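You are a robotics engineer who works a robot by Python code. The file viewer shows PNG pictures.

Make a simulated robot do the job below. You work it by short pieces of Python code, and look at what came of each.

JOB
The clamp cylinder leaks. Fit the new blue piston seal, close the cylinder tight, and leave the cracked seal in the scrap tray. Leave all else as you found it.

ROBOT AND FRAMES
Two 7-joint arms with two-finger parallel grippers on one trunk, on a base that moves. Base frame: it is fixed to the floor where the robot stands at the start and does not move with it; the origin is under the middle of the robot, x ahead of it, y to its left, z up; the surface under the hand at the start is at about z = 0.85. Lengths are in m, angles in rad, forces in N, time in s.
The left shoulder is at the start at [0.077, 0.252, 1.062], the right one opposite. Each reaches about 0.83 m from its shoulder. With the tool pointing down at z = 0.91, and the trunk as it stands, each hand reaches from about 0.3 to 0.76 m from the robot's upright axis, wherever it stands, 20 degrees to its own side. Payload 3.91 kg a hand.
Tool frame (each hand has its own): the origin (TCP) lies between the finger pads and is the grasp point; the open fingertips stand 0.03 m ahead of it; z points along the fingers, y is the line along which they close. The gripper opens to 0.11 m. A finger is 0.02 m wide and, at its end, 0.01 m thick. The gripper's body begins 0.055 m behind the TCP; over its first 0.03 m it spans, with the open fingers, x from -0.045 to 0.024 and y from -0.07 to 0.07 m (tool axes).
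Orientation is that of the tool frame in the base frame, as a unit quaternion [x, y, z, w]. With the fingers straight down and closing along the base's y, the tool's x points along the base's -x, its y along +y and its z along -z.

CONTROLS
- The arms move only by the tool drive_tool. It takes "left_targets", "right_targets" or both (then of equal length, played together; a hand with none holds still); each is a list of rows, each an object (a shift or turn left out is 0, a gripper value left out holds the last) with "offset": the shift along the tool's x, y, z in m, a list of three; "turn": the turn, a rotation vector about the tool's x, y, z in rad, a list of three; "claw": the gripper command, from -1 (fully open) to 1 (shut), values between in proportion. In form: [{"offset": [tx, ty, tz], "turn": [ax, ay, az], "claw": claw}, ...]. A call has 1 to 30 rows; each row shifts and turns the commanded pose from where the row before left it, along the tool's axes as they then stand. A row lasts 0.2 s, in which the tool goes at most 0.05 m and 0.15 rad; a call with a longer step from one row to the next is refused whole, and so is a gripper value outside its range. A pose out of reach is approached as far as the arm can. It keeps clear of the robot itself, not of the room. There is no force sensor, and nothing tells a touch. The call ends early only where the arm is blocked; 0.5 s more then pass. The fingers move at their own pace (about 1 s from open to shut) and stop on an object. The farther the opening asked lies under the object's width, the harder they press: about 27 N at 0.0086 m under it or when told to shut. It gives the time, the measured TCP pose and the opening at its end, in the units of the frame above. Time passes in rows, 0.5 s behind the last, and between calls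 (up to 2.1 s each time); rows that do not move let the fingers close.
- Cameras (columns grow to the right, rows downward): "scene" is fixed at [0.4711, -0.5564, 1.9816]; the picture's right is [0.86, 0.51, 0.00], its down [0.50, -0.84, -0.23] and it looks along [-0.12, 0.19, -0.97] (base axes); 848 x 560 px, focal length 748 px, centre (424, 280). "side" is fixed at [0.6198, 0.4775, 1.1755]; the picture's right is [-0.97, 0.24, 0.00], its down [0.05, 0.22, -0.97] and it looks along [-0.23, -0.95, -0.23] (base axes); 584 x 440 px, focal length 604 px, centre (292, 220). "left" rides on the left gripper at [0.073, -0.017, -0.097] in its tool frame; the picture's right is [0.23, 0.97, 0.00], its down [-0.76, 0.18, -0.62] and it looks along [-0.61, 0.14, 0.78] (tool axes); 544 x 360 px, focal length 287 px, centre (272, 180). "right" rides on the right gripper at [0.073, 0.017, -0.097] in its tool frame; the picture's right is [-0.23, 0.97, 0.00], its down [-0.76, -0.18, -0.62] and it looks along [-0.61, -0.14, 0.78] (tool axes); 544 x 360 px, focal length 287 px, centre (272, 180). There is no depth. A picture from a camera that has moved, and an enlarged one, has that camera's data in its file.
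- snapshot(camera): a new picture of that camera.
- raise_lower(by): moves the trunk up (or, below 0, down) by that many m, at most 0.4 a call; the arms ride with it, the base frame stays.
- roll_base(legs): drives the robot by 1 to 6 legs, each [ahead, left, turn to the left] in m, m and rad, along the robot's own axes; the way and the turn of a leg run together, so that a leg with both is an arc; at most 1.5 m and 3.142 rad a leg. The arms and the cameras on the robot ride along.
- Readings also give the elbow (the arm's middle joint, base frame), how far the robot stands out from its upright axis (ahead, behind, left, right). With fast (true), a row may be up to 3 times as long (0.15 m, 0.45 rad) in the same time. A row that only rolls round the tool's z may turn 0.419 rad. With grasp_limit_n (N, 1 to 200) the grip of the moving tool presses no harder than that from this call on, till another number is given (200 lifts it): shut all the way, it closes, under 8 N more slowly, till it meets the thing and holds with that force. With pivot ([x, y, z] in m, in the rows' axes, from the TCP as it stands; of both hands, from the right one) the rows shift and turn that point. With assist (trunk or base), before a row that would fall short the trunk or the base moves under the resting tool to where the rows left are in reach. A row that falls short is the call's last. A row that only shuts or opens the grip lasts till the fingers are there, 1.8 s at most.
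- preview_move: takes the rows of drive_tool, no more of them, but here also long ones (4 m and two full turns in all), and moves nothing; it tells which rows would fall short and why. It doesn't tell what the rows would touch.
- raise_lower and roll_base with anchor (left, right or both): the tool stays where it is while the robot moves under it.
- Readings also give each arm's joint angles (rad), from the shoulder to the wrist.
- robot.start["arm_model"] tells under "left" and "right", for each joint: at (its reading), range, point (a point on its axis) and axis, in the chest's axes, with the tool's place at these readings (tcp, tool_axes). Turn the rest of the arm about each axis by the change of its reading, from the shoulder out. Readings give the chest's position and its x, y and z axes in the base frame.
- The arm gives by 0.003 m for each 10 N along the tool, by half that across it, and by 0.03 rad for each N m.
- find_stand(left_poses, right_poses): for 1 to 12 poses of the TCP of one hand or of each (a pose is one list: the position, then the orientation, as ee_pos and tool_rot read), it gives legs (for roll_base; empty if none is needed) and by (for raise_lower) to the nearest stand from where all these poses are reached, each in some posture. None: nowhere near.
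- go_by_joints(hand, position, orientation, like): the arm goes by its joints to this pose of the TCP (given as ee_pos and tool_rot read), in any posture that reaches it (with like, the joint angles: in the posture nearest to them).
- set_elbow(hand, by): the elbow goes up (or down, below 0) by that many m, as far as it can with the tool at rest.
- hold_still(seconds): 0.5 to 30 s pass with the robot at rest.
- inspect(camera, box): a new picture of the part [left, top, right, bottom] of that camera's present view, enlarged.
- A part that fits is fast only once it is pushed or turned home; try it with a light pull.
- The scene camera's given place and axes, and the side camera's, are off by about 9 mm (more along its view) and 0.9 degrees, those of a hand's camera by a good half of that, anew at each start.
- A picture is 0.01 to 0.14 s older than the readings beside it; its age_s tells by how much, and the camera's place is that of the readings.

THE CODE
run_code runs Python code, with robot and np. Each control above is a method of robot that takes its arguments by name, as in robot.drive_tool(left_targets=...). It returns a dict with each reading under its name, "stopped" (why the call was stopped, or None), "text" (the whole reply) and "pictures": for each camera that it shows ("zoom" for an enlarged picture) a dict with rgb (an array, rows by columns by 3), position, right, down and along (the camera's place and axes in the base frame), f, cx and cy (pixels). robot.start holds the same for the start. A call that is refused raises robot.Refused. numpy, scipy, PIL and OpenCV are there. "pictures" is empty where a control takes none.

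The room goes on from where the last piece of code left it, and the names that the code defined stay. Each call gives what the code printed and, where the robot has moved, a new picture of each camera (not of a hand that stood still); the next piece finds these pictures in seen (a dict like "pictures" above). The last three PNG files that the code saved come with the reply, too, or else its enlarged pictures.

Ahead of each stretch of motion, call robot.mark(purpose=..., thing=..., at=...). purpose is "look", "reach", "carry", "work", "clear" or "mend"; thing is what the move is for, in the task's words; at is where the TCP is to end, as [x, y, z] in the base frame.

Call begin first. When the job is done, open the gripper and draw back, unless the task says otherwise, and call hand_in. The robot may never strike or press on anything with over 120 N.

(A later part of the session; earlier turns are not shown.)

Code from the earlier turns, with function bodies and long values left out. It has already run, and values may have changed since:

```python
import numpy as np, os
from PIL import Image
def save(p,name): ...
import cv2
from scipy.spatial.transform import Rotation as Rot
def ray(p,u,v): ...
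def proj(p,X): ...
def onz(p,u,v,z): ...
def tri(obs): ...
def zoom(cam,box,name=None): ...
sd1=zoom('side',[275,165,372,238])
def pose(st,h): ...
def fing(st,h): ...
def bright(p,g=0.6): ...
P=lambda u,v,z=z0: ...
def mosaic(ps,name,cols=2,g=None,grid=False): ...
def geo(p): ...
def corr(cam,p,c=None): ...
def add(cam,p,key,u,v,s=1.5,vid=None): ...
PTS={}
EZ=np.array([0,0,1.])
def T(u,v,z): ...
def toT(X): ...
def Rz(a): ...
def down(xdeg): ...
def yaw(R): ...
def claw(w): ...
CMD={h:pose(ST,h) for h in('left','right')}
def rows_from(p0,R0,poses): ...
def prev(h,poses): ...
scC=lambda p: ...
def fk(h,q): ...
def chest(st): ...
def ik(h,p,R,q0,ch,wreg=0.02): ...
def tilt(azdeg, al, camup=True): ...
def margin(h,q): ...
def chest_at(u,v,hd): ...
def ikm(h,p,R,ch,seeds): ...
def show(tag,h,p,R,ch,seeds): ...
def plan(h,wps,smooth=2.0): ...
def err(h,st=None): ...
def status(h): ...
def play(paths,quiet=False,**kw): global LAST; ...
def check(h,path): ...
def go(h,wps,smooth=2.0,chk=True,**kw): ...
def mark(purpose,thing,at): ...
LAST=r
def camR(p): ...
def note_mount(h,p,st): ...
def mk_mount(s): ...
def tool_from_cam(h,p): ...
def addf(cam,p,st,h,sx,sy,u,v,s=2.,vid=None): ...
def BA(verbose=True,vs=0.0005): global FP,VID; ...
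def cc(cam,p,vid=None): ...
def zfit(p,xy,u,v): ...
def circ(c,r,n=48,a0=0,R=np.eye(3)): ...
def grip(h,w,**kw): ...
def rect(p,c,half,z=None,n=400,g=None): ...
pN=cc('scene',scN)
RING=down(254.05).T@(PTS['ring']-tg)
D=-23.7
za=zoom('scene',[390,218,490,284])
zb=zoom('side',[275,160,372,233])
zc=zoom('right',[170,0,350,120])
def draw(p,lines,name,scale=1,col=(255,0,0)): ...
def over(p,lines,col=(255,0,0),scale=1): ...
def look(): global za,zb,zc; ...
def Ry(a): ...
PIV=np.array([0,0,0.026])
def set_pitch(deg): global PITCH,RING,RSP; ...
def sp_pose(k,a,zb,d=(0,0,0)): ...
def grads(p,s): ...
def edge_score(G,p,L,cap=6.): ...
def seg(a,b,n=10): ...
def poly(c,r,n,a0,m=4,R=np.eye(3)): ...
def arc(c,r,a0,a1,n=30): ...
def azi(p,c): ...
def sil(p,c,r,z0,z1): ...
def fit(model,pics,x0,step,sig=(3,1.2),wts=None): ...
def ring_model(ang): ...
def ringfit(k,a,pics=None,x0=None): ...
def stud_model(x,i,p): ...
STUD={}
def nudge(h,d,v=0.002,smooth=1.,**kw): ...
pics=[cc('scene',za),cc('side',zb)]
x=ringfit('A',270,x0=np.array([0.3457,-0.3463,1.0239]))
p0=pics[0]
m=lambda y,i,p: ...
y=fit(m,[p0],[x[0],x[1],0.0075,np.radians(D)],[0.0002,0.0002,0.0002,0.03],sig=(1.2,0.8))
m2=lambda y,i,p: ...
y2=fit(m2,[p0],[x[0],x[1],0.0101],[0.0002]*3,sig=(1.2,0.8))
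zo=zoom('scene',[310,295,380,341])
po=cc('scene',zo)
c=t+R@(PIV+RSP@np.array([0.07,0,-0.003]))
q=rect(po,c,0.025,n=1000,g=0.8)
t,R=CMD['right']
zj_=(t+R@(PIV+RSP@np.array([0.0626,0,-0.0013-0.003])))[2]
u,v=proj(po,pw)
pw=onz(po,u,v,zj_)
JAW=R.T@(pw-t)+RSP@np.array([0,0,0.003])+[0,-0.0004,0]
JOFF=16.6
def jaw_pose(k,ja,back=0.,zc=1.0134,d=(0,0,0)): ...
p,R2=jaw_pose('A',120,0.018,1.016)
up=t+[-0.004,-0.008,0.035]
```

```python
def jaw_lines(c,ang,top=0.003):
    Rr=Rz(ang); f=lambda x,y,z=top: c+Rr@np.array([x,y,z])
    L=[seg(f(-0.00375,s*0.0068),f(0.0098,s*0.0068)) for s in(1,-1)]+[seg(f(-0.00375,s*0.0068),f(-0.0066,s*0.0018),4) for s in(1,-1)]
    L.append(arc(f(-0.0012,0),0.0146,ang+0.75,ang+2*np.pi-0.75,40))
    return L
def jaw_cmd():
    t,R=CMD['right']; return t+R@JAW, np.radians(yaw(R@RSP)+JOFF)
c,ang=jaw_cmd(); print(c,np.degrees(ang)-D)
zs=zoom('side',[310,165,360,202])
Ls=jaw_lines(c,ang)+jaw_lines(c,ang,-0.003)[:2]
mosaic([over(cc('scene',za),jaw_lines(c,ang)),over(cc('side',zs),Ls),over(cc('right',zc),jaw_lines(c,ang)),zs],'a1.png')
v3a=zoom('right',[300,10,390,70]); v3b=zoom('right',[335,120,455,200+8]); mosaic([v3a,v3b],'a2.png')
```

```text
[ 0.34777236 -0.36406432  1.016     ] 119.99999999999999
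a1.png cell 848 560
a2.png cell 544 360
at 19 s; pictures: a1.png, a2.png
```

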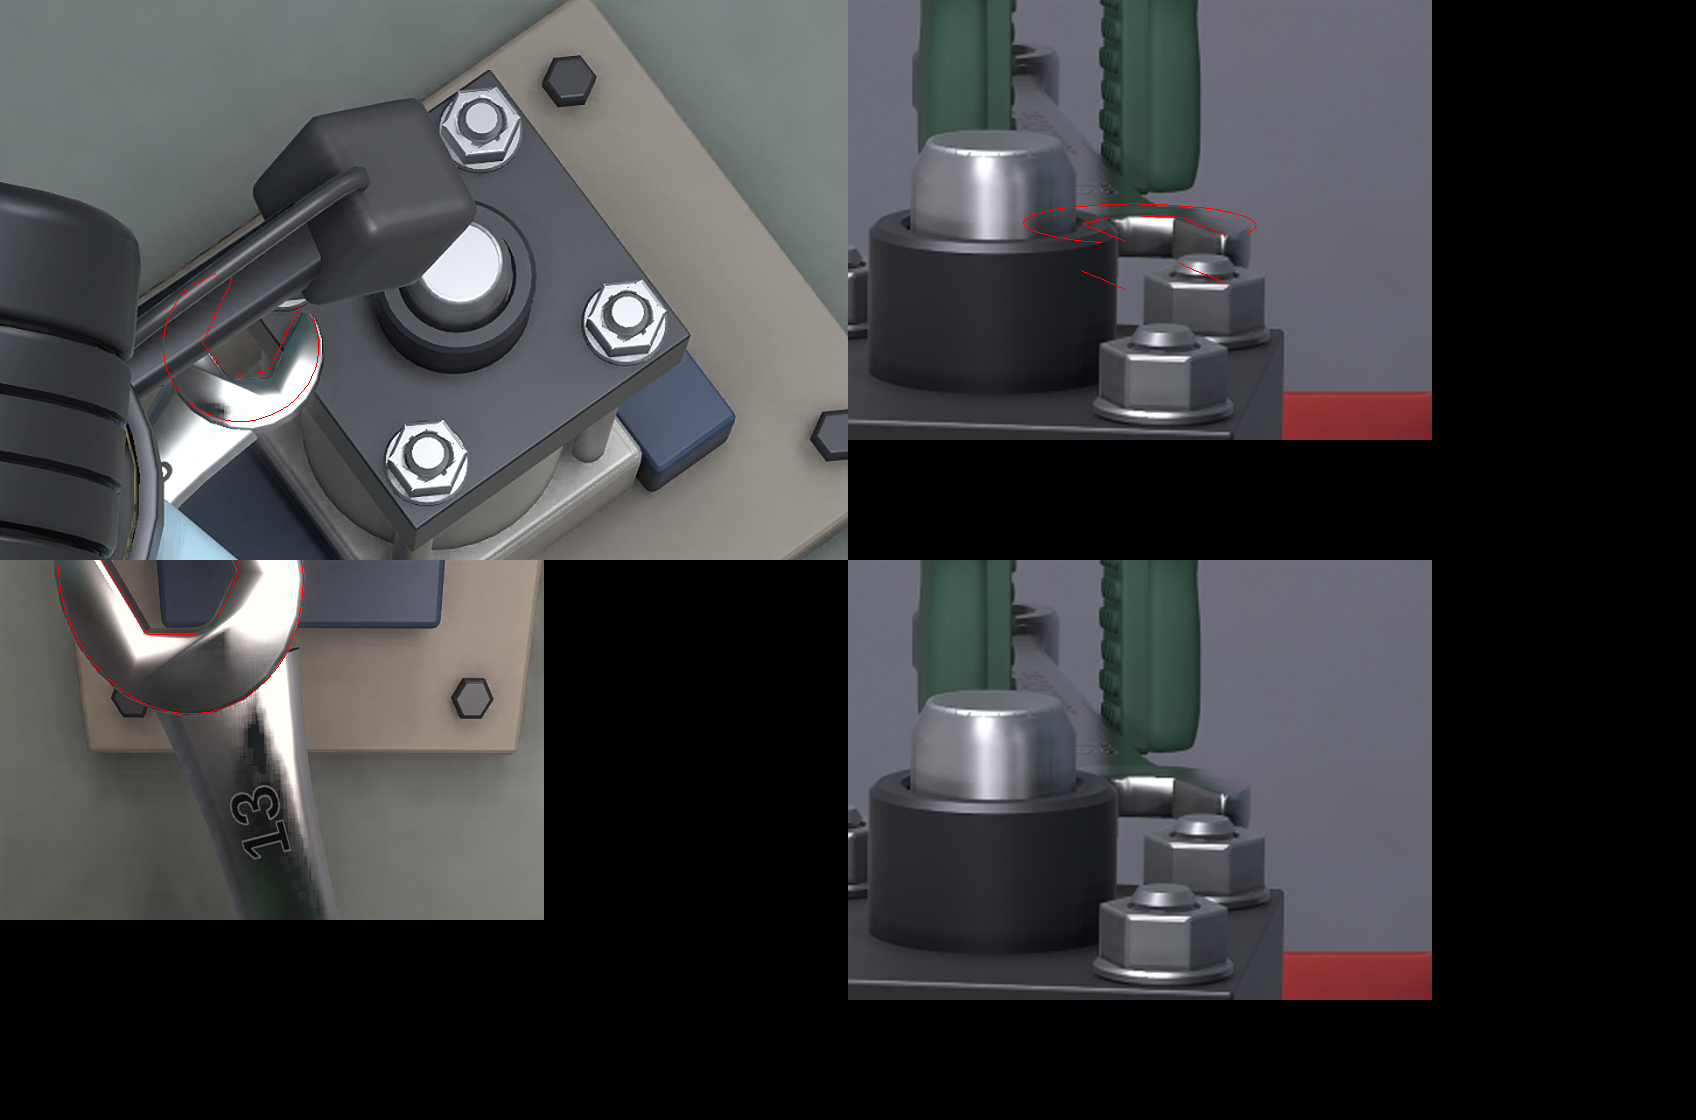

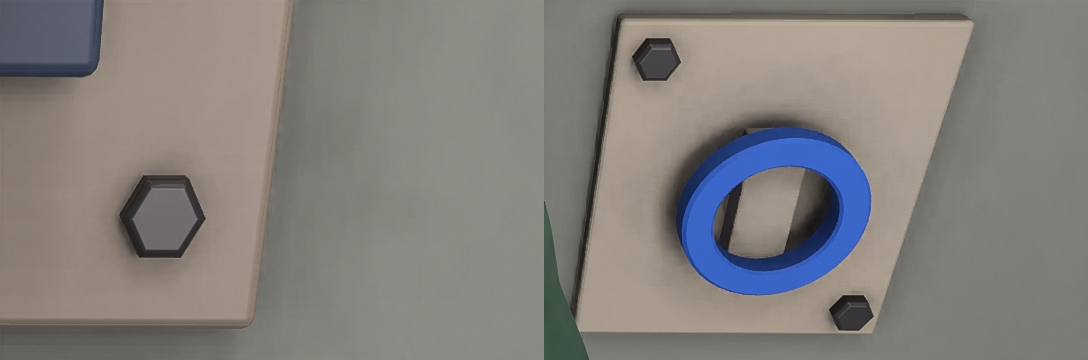

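```python
add('right',v3a,'bB',162,219,vid='r3'); add('right',v3b,'s1',656-544,64,vid='r3'); add('right',v3b,'s2',853-544,317,vid='r3')
t,R=CMD['right']; JAW=JAW+R.T@np.array([0.001,-0.0007,0]); print(JAW)
ZC=1.0124
p0_,R=jaw_pose('A',120,0.016,ZC); p,R=jaw_pose('A',120,0.0,ZC)
mark('work','nut',p)
r=go('right',[dict(p=p0_,R=R,v=0.004),dict(p=p,v=0.004)],smooth=1.)
def look2(k=None):
    global za,zb,zc
    za=zoom('scene',[400,222,510,302]); zb=zoom('side',[282,165,362,225]); zc=zoom('right',[170,0,320,100])
    c,ang=jaw_cmd(); L=jaw_lines(c,ang)
    a=over(cc('scene',za),L)['rgb']; b=np.asarray(zb['rgb']); c_=over(cc('right',zc),L)['rgb']
    M=np.zeros((800,848+584,3),np.uint8); M[:560,:848]=a; M[:440,848:]=b; M[440:,848:848+544]=c_
    Image.fromarray(M).save('a1.png')
look2()
```

```text
[ 0.0620921  -0.00187683  0.03012432]
right t=20.4 p [0.3363, -0.4109, 1.0374] yaw 79.9 open 0.0133 err mm [ 0.2 -0.9  0.4] deg [ 0.12 -0.14  0.14] q [0.768, 2.258, 0.037, 2.269, 2.335, -1.285, 2.286]
at 20 s; pictures: scene, right, side, a1.png
```

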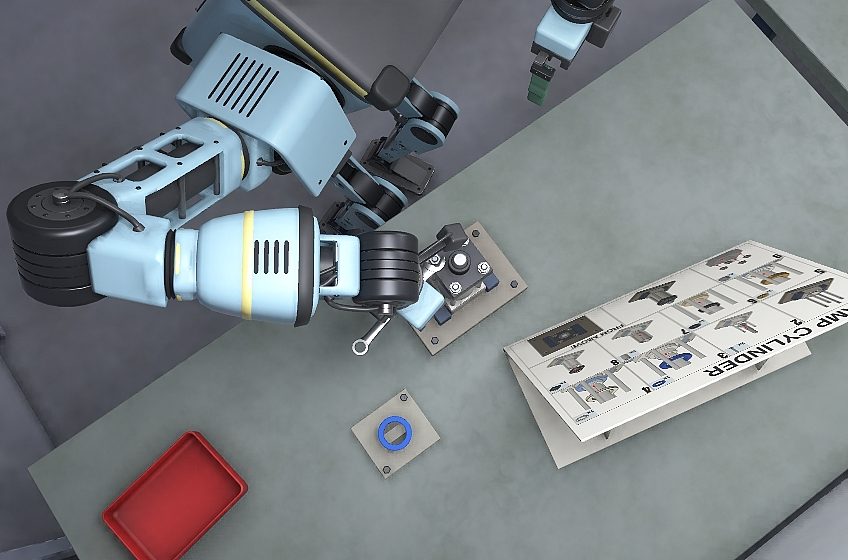

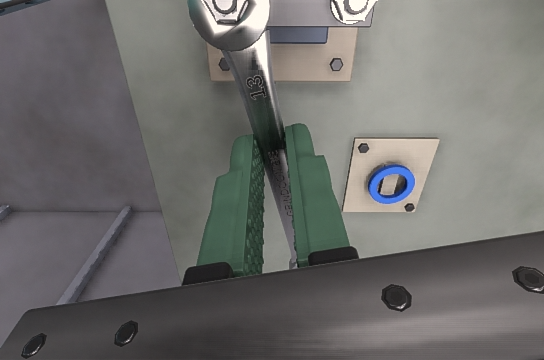

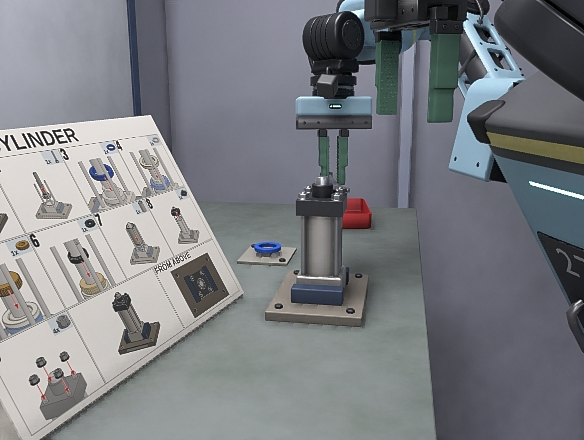

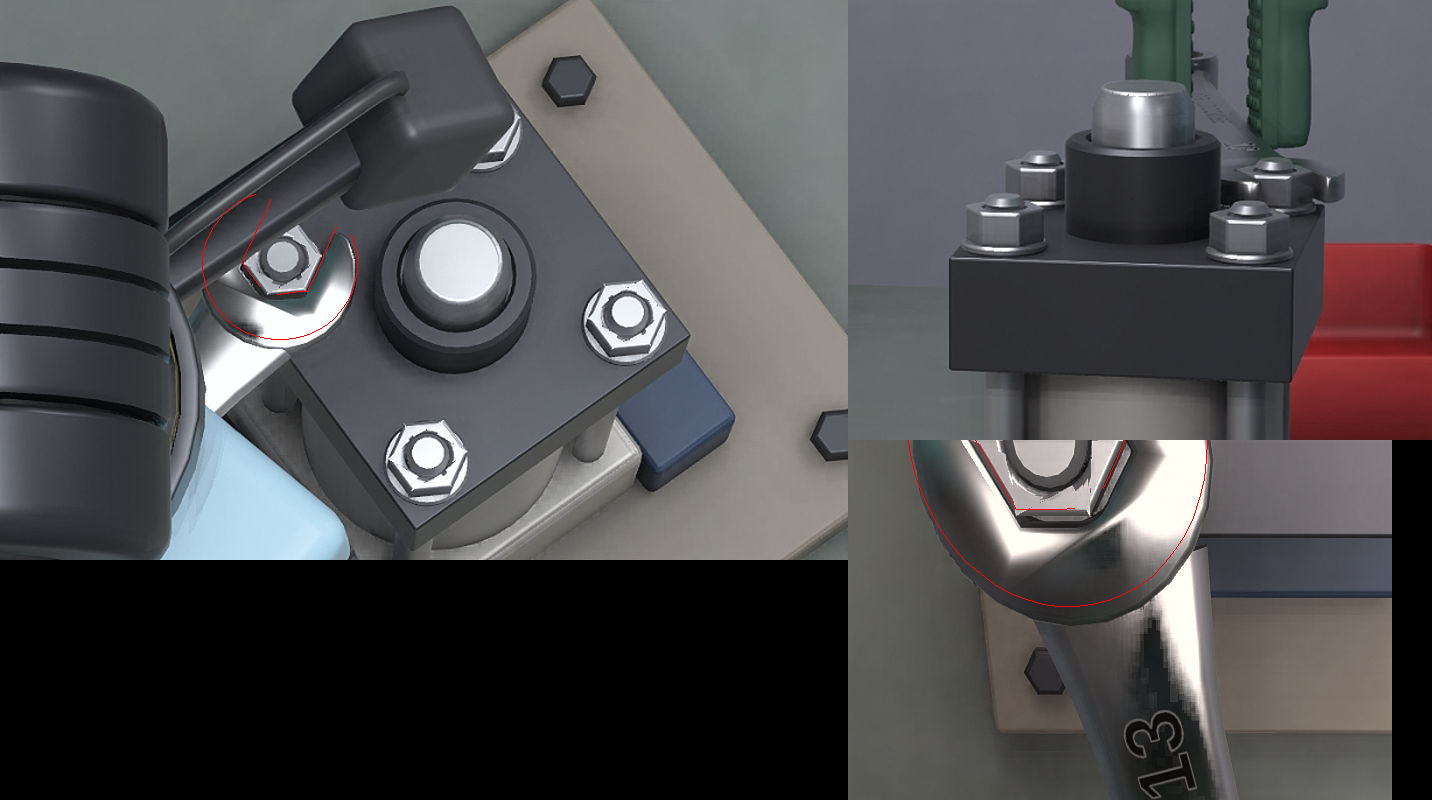

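```python
def arc_path(k,a0,a1,step=5.,back=0.0003,zc=None):
    n=max(1,int(np.ceil(abs(a1-a0)/step))); 
    return [jaw_pose(k,a,back,ZC if zc is None else zc) for a in np.linspace(a0,a1,n+1)[1:]]
def fine(h):
    """best estimate of the deflection: mean of the TCP reading, the camera's place and the joints"""
    t1,R1=pose(LAST,h); t2,R2=tool_from_cam(h,robot.snapshot(camera=h)['pictures'][h]); pc,Rc=CMD[h]
    rv=(Rot.from_matrix(R1@Rc.T).as_rotvec()+Rot.from_matrix(R2@Rc.T).as_rotvec())/2
    return np.round(((t1+t2)/2-pc)*1000,1),np.round(np.degrees(rv),2)
path=arc_path('A',120,138,3.)
mark('work','nut',path[-1][0])
r=play({'right':path}); print(fine('right')); look2()
```

```text
right t=22.0 p [0.3572, -0.4111, 1.0371] yaw 97.6 open 0.0133 err mm [ 0.8 -1.   0.1] deg [ 0.28 -0.07 -0.08] q [0.639, 2.208, 0.154, 2.196, 2.307, -1.342, 2.005]
(array([ 0.4, -0.7,  0.5]), array([ 0.28, -0.05, -0.07]))
at 22 s; pictures: scene, right, side, a1.png
```

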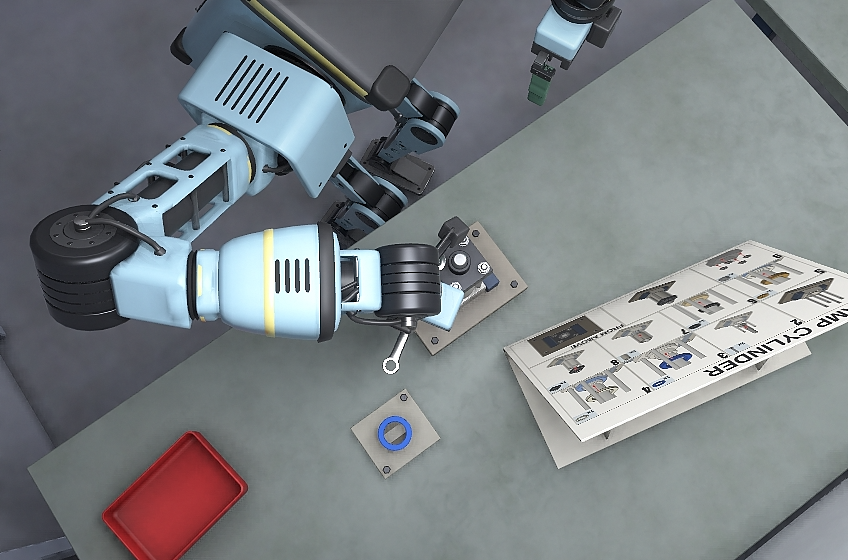

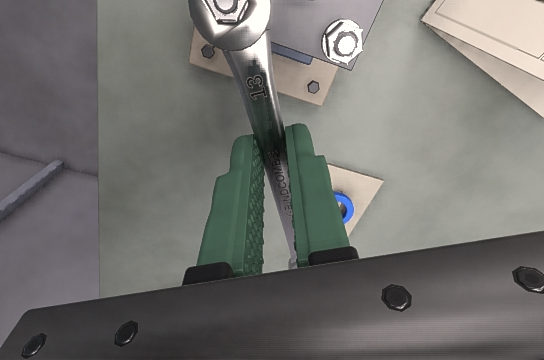

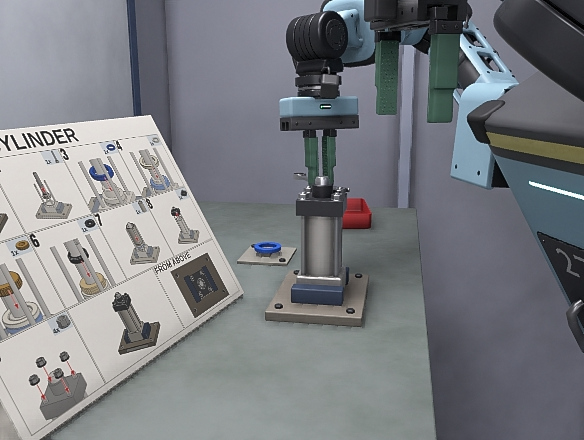

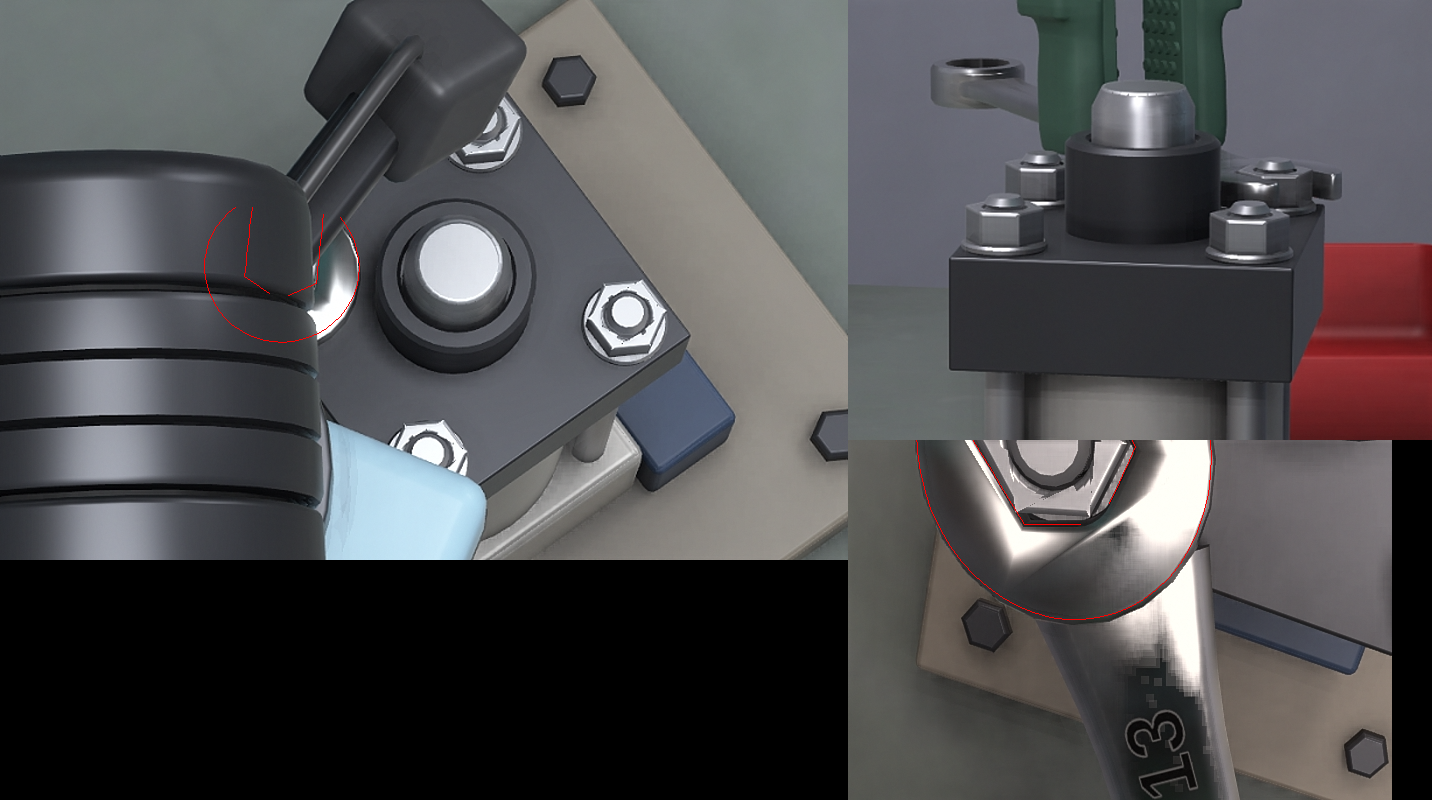

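```python
def W(pr,**kw): return dict(p=pr[0],R=pr[1],**kw)
def off_on(k0,a0,k1,a1,lift=0.013,via=()):
    return [W(jaw_pose(k0,a0-2,0.002,ZC),v=0.005),W(jaw_pose(k0,a0-2,0.015,ZC+0.001),v=0.008),W(jaw_pose(k0,a0-2,0.022,ZC+lift),v=0.012),*via,
            W(jaw_pose(k1,a1,0.024,ZC+lift),v=0.025),W(jaw_pose(k1,a1,0.018,ZC),v=0.008),W(jaw_pose(k1,a1,0.0003,ZC),v=0.005)]
path=arc_path('A',138,150,4.); r=play({'right':path})
mark('carry','spanner',jaw_pose('B',120,0,ZC)[0])
r=go('right',off_on('A',150,'B',120),smooth=1.)
print(fine('right')); look2()
```

```text
right t=22.9 p [0.3699, -0.4083, 1.0382] yaw 109.6 open 0.0133 err mm [ 0.4 -1.8  1.2] deg [ 0.16 -0.34 -0.15] q [0.55, 2.196, 0.236, 2.154, 2.295, -1.367, 1.819]
right t=25.8 p [0.3779, -0.4297, 1.0372] yaw 79.8 open 0.0133 err mm [-0.8 -0.4  0.2] deg [-0.12 -0.03  0.07] q [0.613, 2.258, 0.098, 2.119, 2.313, -1.29, 2.217]
(array([-0.8, -0.8, -0.2]), array([-0.09, -0.1 ,  0.06]))
at 26 s; pictures: scene, right, side, a1.png
```

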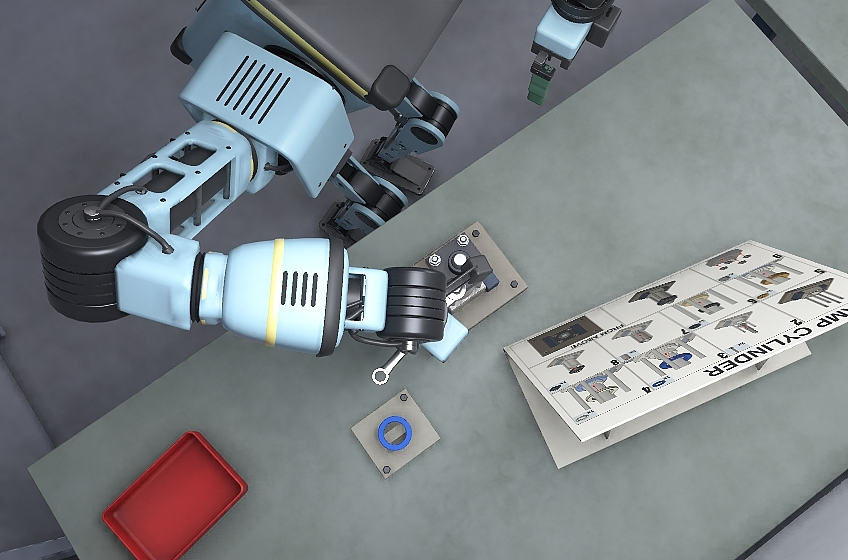

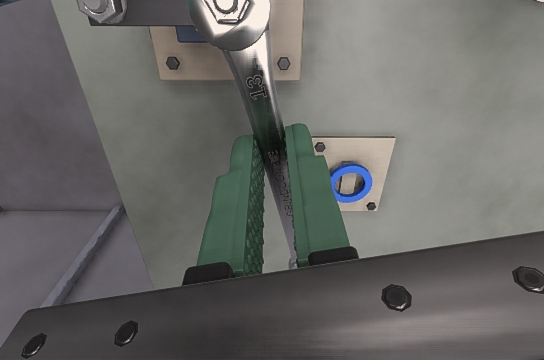

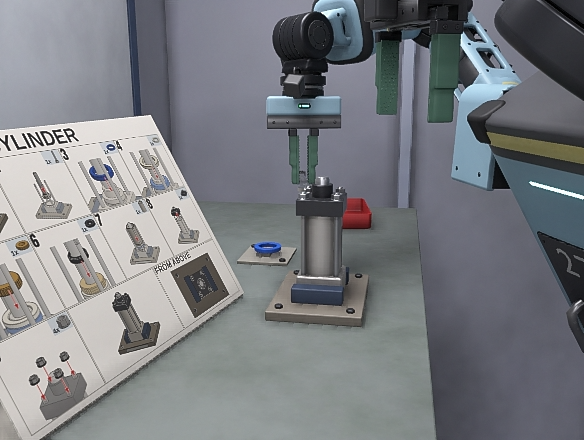

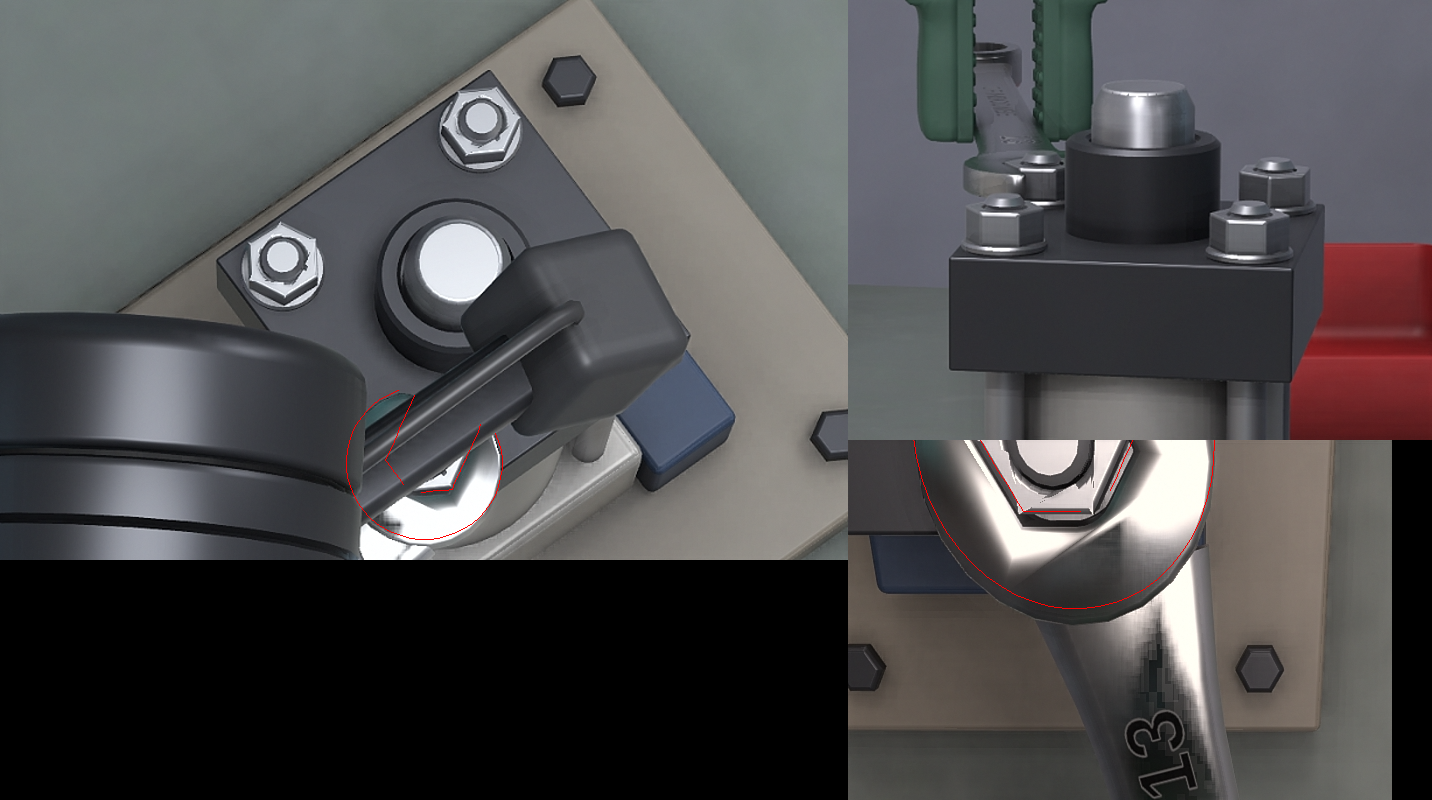

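```python
def defl(k):
    d,rv=fine('right'); t,R=CMD['right']; rad=(t-STUD[k])*[1,1,0]; rad/=np.linalg.norm(rad); tan=np.cross(EZ,rad)
    print('  give: tangential %.1f radial %.1f z %.1f mm, yaw %.2f deg, tilt about radial %.2f'%(d@tan,d@rad,d[2],rv[2],rv@rad),'open',LAST['right_opening'])
ims=[]
mark('work','nut',jaw_pose('B',150,0,ZC)[0])
for a0,a1 in [(120,127),(127,134),(134,150)]:
    r=play({'right':arc_path('B',a0,a1,3.5)},quiet=True); print(a1); defl('B'); ims.append(zoom('right',[185,0,275,60]))
mosaic(ims,'a1.png',cols=3)
```

```text
127
  give: tangential -0.6 radial 0.3 z 0.4 mm, yaw -0.00 deg, tilt about radial -0.06 open 0.0133
134
  give: tangential 0.4 radial 0.3 z 0.5 mm, yaw 0.01 deg, tilt about radial 0.13 open 0.0133
150
  give: tangential 0.6 radial 0.7 z 0.6 mm, yaw -0.27 deg, tilt about radial -0.03 open 0.0133
a1.png cell 544 360
at 29 s; pictures: scene, right, side, a1.png
```

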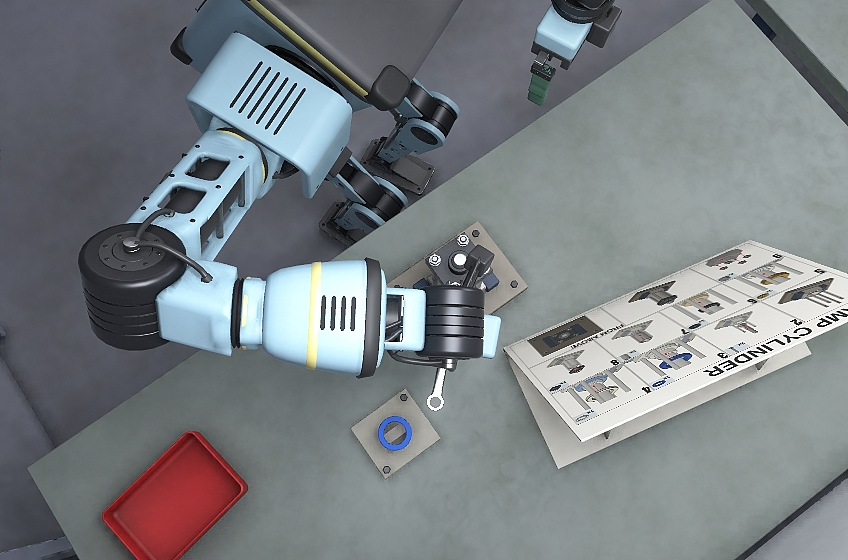

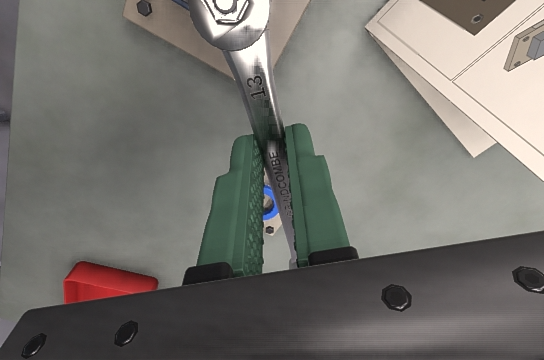

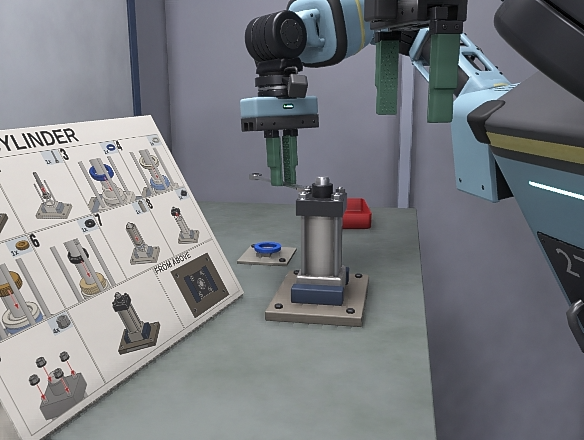

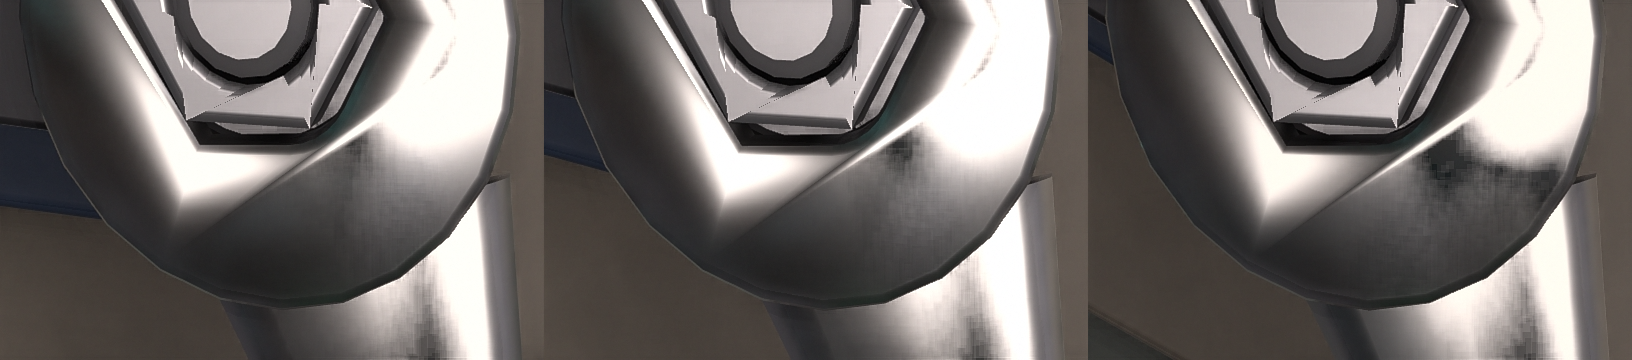

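```python
mark('carry','spanner',jaw_pose('C',180,0,ZC)[0])
r=go('right',off_on('B',150,'C',180),smooth=1.)
defl('C'); look2()
```

```text
right t=31.8 p [0.4584, -0.3629, 1.038] yaw 139.6 open 0.0133 err mm [0.7 0.2 1. ] deg [-0.04 -0.1  -0.13] q [0.084, 2.347, 0.606, 1.862, 2.302, -1.391, 1.333]
  give: tangential 0.8 radial 0.2 z 0.7 mm, yaw -0.13 deg, tilt about radial 0.06 open 0.0133
at 32 s; pictures: scene, right, side, a1.png
```

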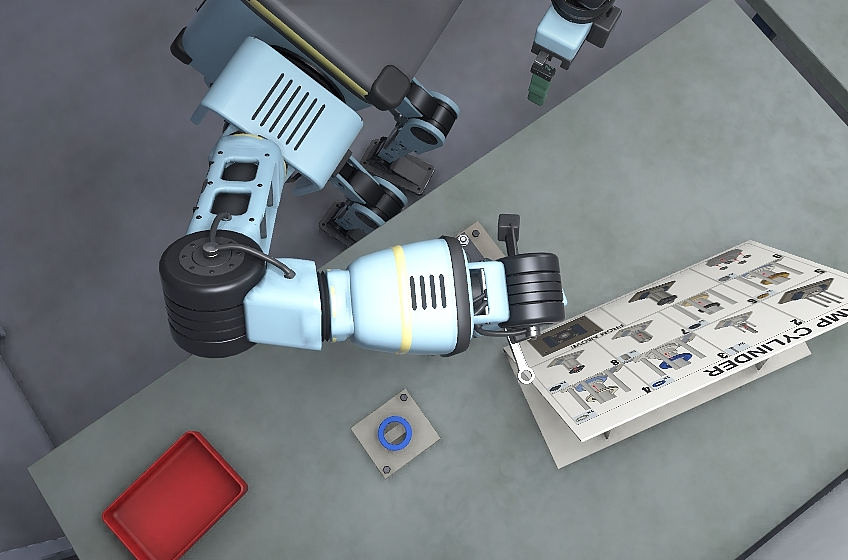

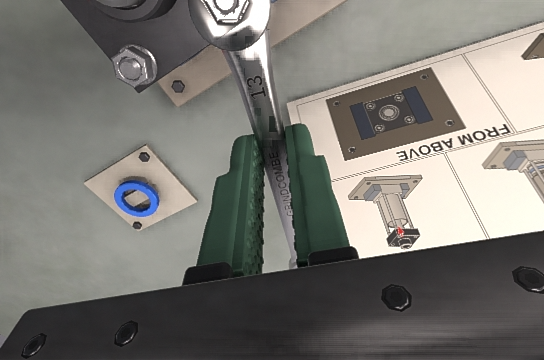

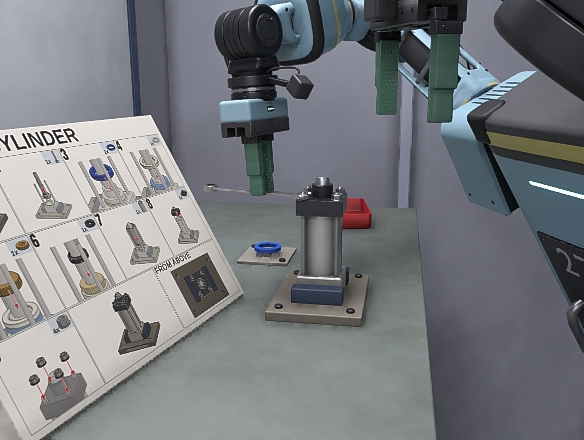

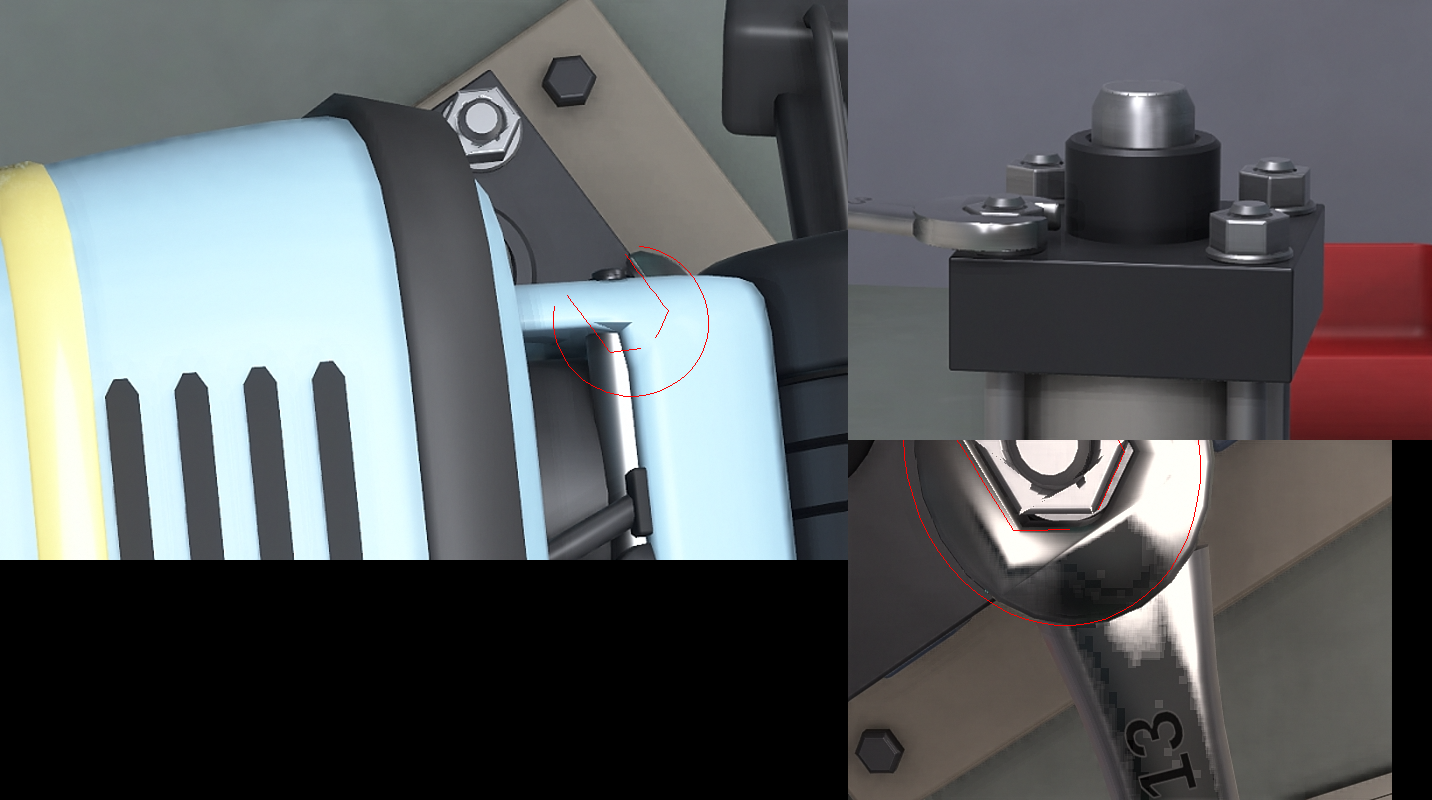

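```python
mark('work','nut',jaw_pose('C',210,0,ZC)[0])
r=play({'right':arc_path('C',180,210,4.5)}); defl('C')
mark('carry','spanner',jaw_pose('D',240,0,ZC)[0])
r=go('right',off_on('C',210,'D',240),smooth=1.)
defl('D'); look2()
```

```text
right t=33.5 p [0.4722, -0.3332, 1.039] yaw 169.4 open 0.0133 err mm [ 1.1 -0.8  2. ] deg [ 0.09 -0.29 -0.27] q [-0.075, 2.381, 0.808, 1.81, 2.244, -1.47, 0.922]
  give: tangential -0.3 radial 0.8 z 1.5 mm, yaw -0.26 deg, tilt about radial 0.15 open 0.0133
right t=36.5 p [0.4262, -0.2791, 1.0392] yaw 199.6 open 0.0133 err mm [1.2 1.  2.2] deg [ 0.52 -0.03 -0.14] q [-0.119, 2.391, 0.991, 1.979, 2.229, -1.494, 0.651]
  give: tangential 0.5 radial 0.9 z 1.5 mm, yaw -0.21 deg, tilt about radial 0.48 open 0.0133
at 37 s; pictures: scene, right, side, a1.png
```

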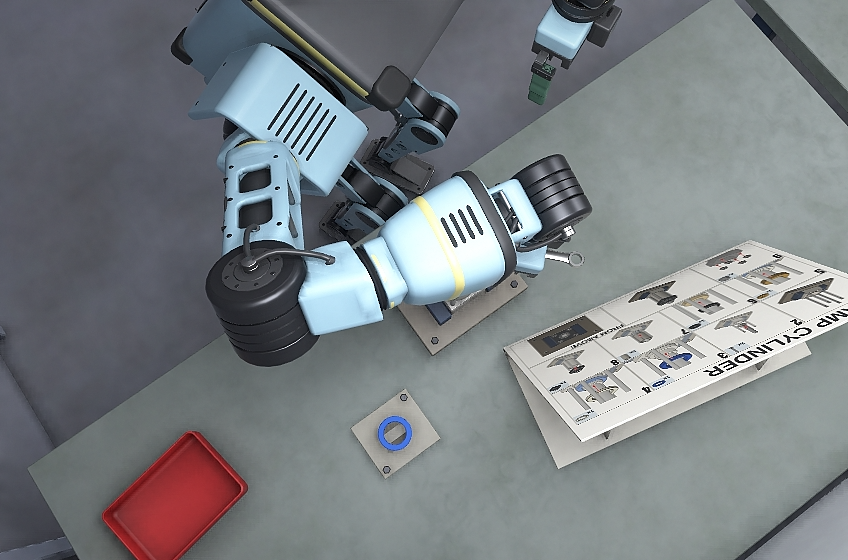

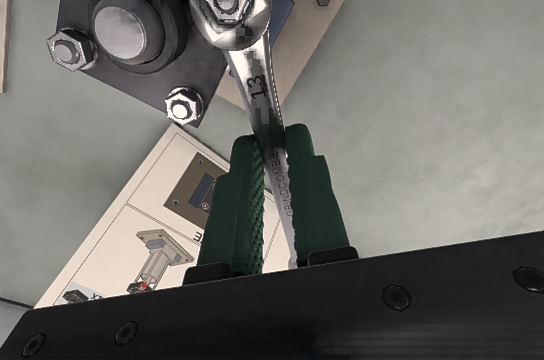

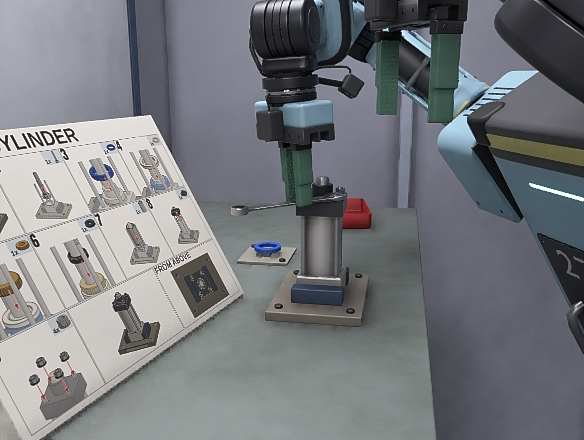

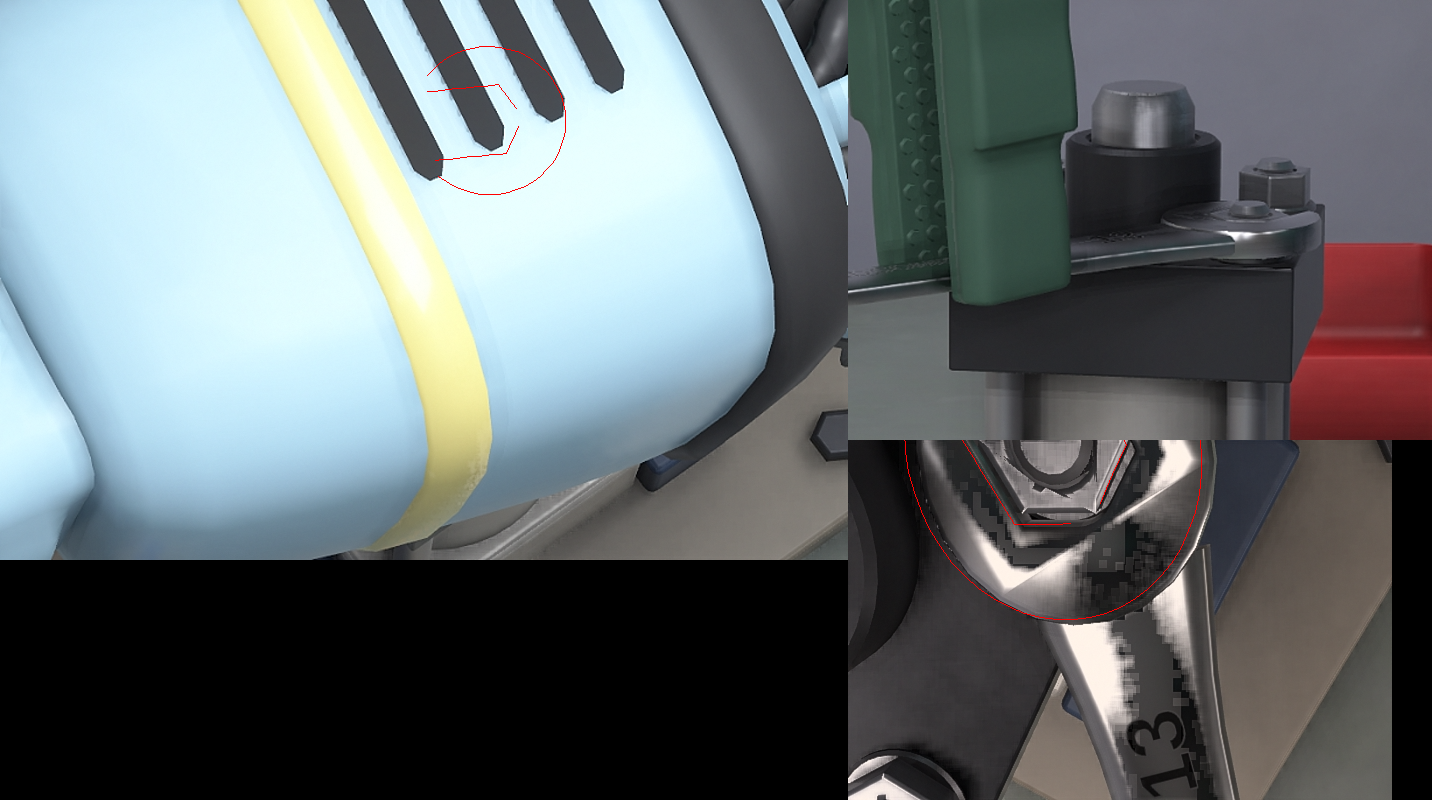

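```python
ST4=LAST; v4a=zoom('right',[40,0,160,80]); v4b=zoom('right',[140,75,230,135])
mark('work','nut',jaw_pose('D',268,0,ZC)[0])
r=play({'right':arc_path('D',240,268,4.5)}); defl('D'); zk=zoom('right',[170,0,320,100])
# the spanner's pose on the table, with the pitch it now has in the grip
Rp=down(254.0)@RSP.T; pp=PTS['ring']+[0,0,0.0003]-Rp@RING
mark('carry','spanner',pp)
r=go('right',[W(jaw_pose('D',266,0.002,ZC),v=0.005),W(jaw_pose('D',266,0.015,ZC+0.001),v=0.008),W(jaw_pose('D',266,0.020,ZC+0.02),v=0.015),W(jaw_pose('D',266,0.010,ZC+0.05),v=0.03),
   dict(p=[0.41,-0.46,1.085],R=down(240)@RSP.T),dict(p=[0.46,-0.64,1.0]),dict(p=pp+[0,0,0.03],R=Rp),dict(p=pp+[0,0,0.008],v=0.015),dict(p=pp,v=0.004)],smooth=1.5)
mosaic([v4a,v4b,zk],'a1.png')
```

```text
right t=38.3 p [0.4072, -0.2553, 1.0374] yaw 227.6 open 0.0133 err mm [ 0.4 -0.8  0.4] deg [ 0.51 -0.14 -0.17] q [-0.173, 2.419, 1.107, 2.046, 2.196, -1.511, 0.305]
  give: tangential -0.2 radial 0.3 z 1.2 mm, yaw -0.23 deg, tilt about radial 0.17 open 0.0133
right t=43.0 p [0.5348, -0.7102, 0.8815] yaw 253.8 open 0.0133 err mm [-0.5 -0.7  0.5] deg [ 0.08 -0.07 -0.19] q [-0.578, 2.101, 0.752, 0.906, 1.932, -1.374, -1.539]
a1.png cell 544 360
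at 43 s; pictures: scene, right, side, a1.png
```

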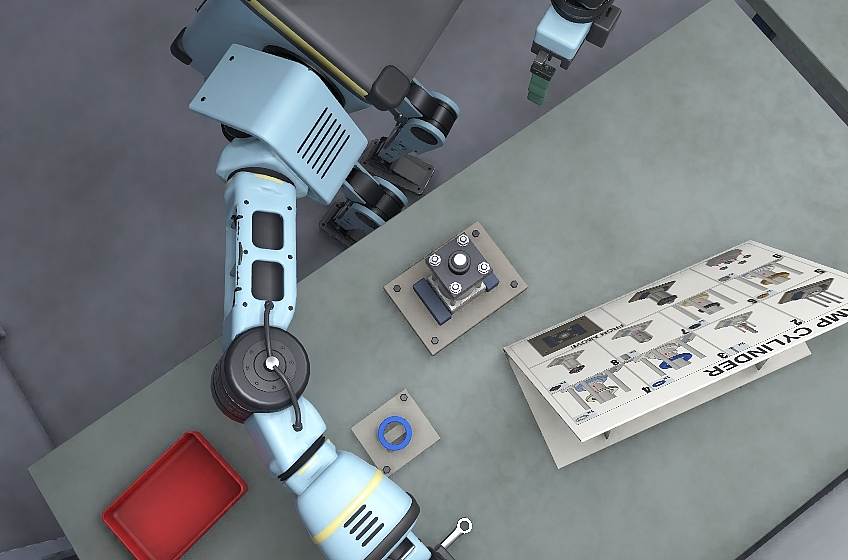

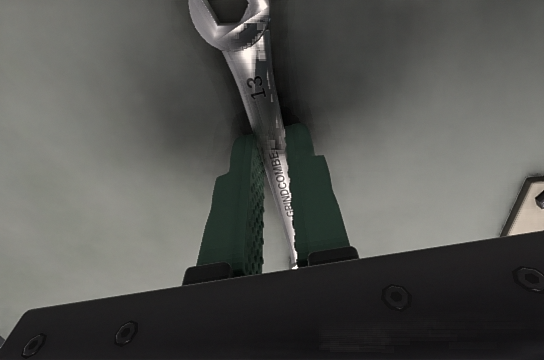

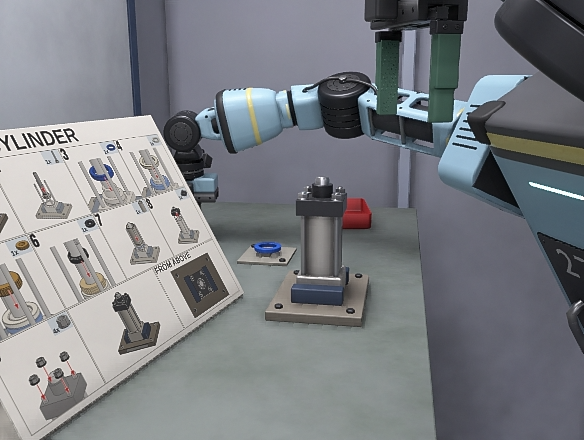

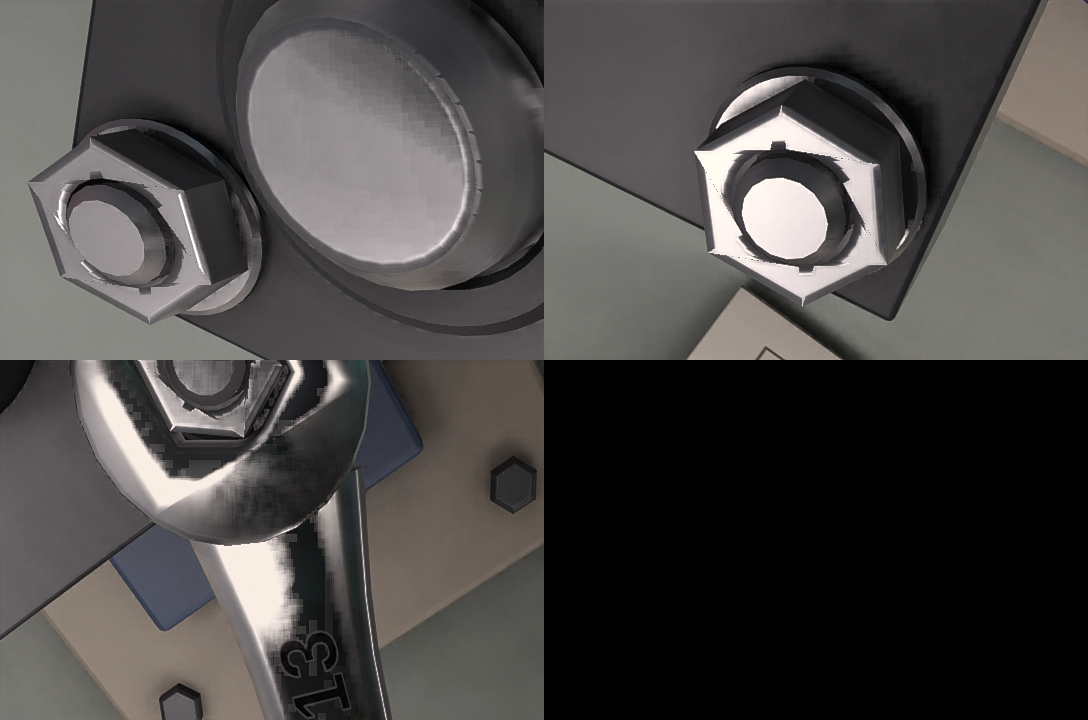

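```python
add('right',v4a,'B',106,233,vid='r4'); add('right',v4a,'rod',356,143,3,vid='r4'); add('right',v4b,'C',785-544,218,vid='r4')
def hexfit(p,c,a0=None,r=0.0073):
    G=grads(p,1.2); As=np.radians(np.arange(0,60,0.5))
    sc_=[max(edge_score(G,p,poly(np.array(c),rr,6,a+np.radians(D),m=8),5) for rr in (0.0072,0.0074,0.0076)) for a in As]
    return np.degrees(As[int(np.argmax(sc_))])
pN2=cc('scene',zoom('scene',[390,218,530,311]))
HEX={k:hexfit(pN2,STUD[k]-[0,0,0.0018]) for k in 'ABCD'}; print(HEX,{k:hexfit(pN,STUD[k]-[0,0,0.0018]) for k in 'ABCD'})
sdN=zoom('side',[275,165,372,238])
a=np.asarray(sd1['rgb']).astype(float).mean(2); b=np.asarray(sdN['rgb']).astype(float).mean(2)
for nm,(u0,u1) in [('D',(360,388)),('C',(158,186))]:
    print(nm); print(np.round(a[196:224,u0:u1].mean(1)).astype(int)); print(np.round(b[196:224,u0:u1].mean(1)).astype(int))
A_=cv2.resize(np.asarray(sd1['rgb'])[110:230,120:440],None,fx=4,fy=4,interpolation=cv2.INTER_CUBIC); B_=cv2.resize(np.asarray(sdN['rgb'])[110:230,120:440],None,fx=4,fy=4,interpolation=cv2.INTER_CUBIC)
mosaic([{'rgb':A_},{'rgb':B_}],'a1.png',cols=1)
mosaic([over(rect(pN2,STUD[k],0.012,z=1.0157),[poly(np.r_[STUD[k][:2],1.0157],0.0075,6,np.radians(HEX[k]+D))]) for k in 'ABCD'],'a2.png',cols=4)
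```

```text
{'A': np.float64(26.5), 'B': np.float64(26.0), 'C': np.float64(24.000000000000004), 'D': np.float64(23.0)} {'A': np.float64(59.5), 'B': np.float64(57.5), 'C': np.float64(59.00000000000001), 'D': np.float64(57.5)}
D
[101 101 101 101 101  99  97  95  95  94  96  84  72  64 129 202 217 177
 103  91  94  47  39  49 123 107  63  46]
[ 79  80  80  80  79  77  75  74  75  75  77  71  62  63 162 211 217 132
  91  97  81  35  36  60 117 103  56  45]
C
[ 95  94  94  95  92  79  67  82 192 224 211 114  91 103  58  39  51 118
 114  75  50  48  48  49  48  48  48  48]
[ 80  80  81  82  78  69  64 143 215 226 177 103  92  93  44  38  53 129
 112  65  49  48  49  49  49  48  48  48]
a1.png cell 1280 480
a2.png cell 400 400
at 43 s; pictures: a1.png, a2.png
```

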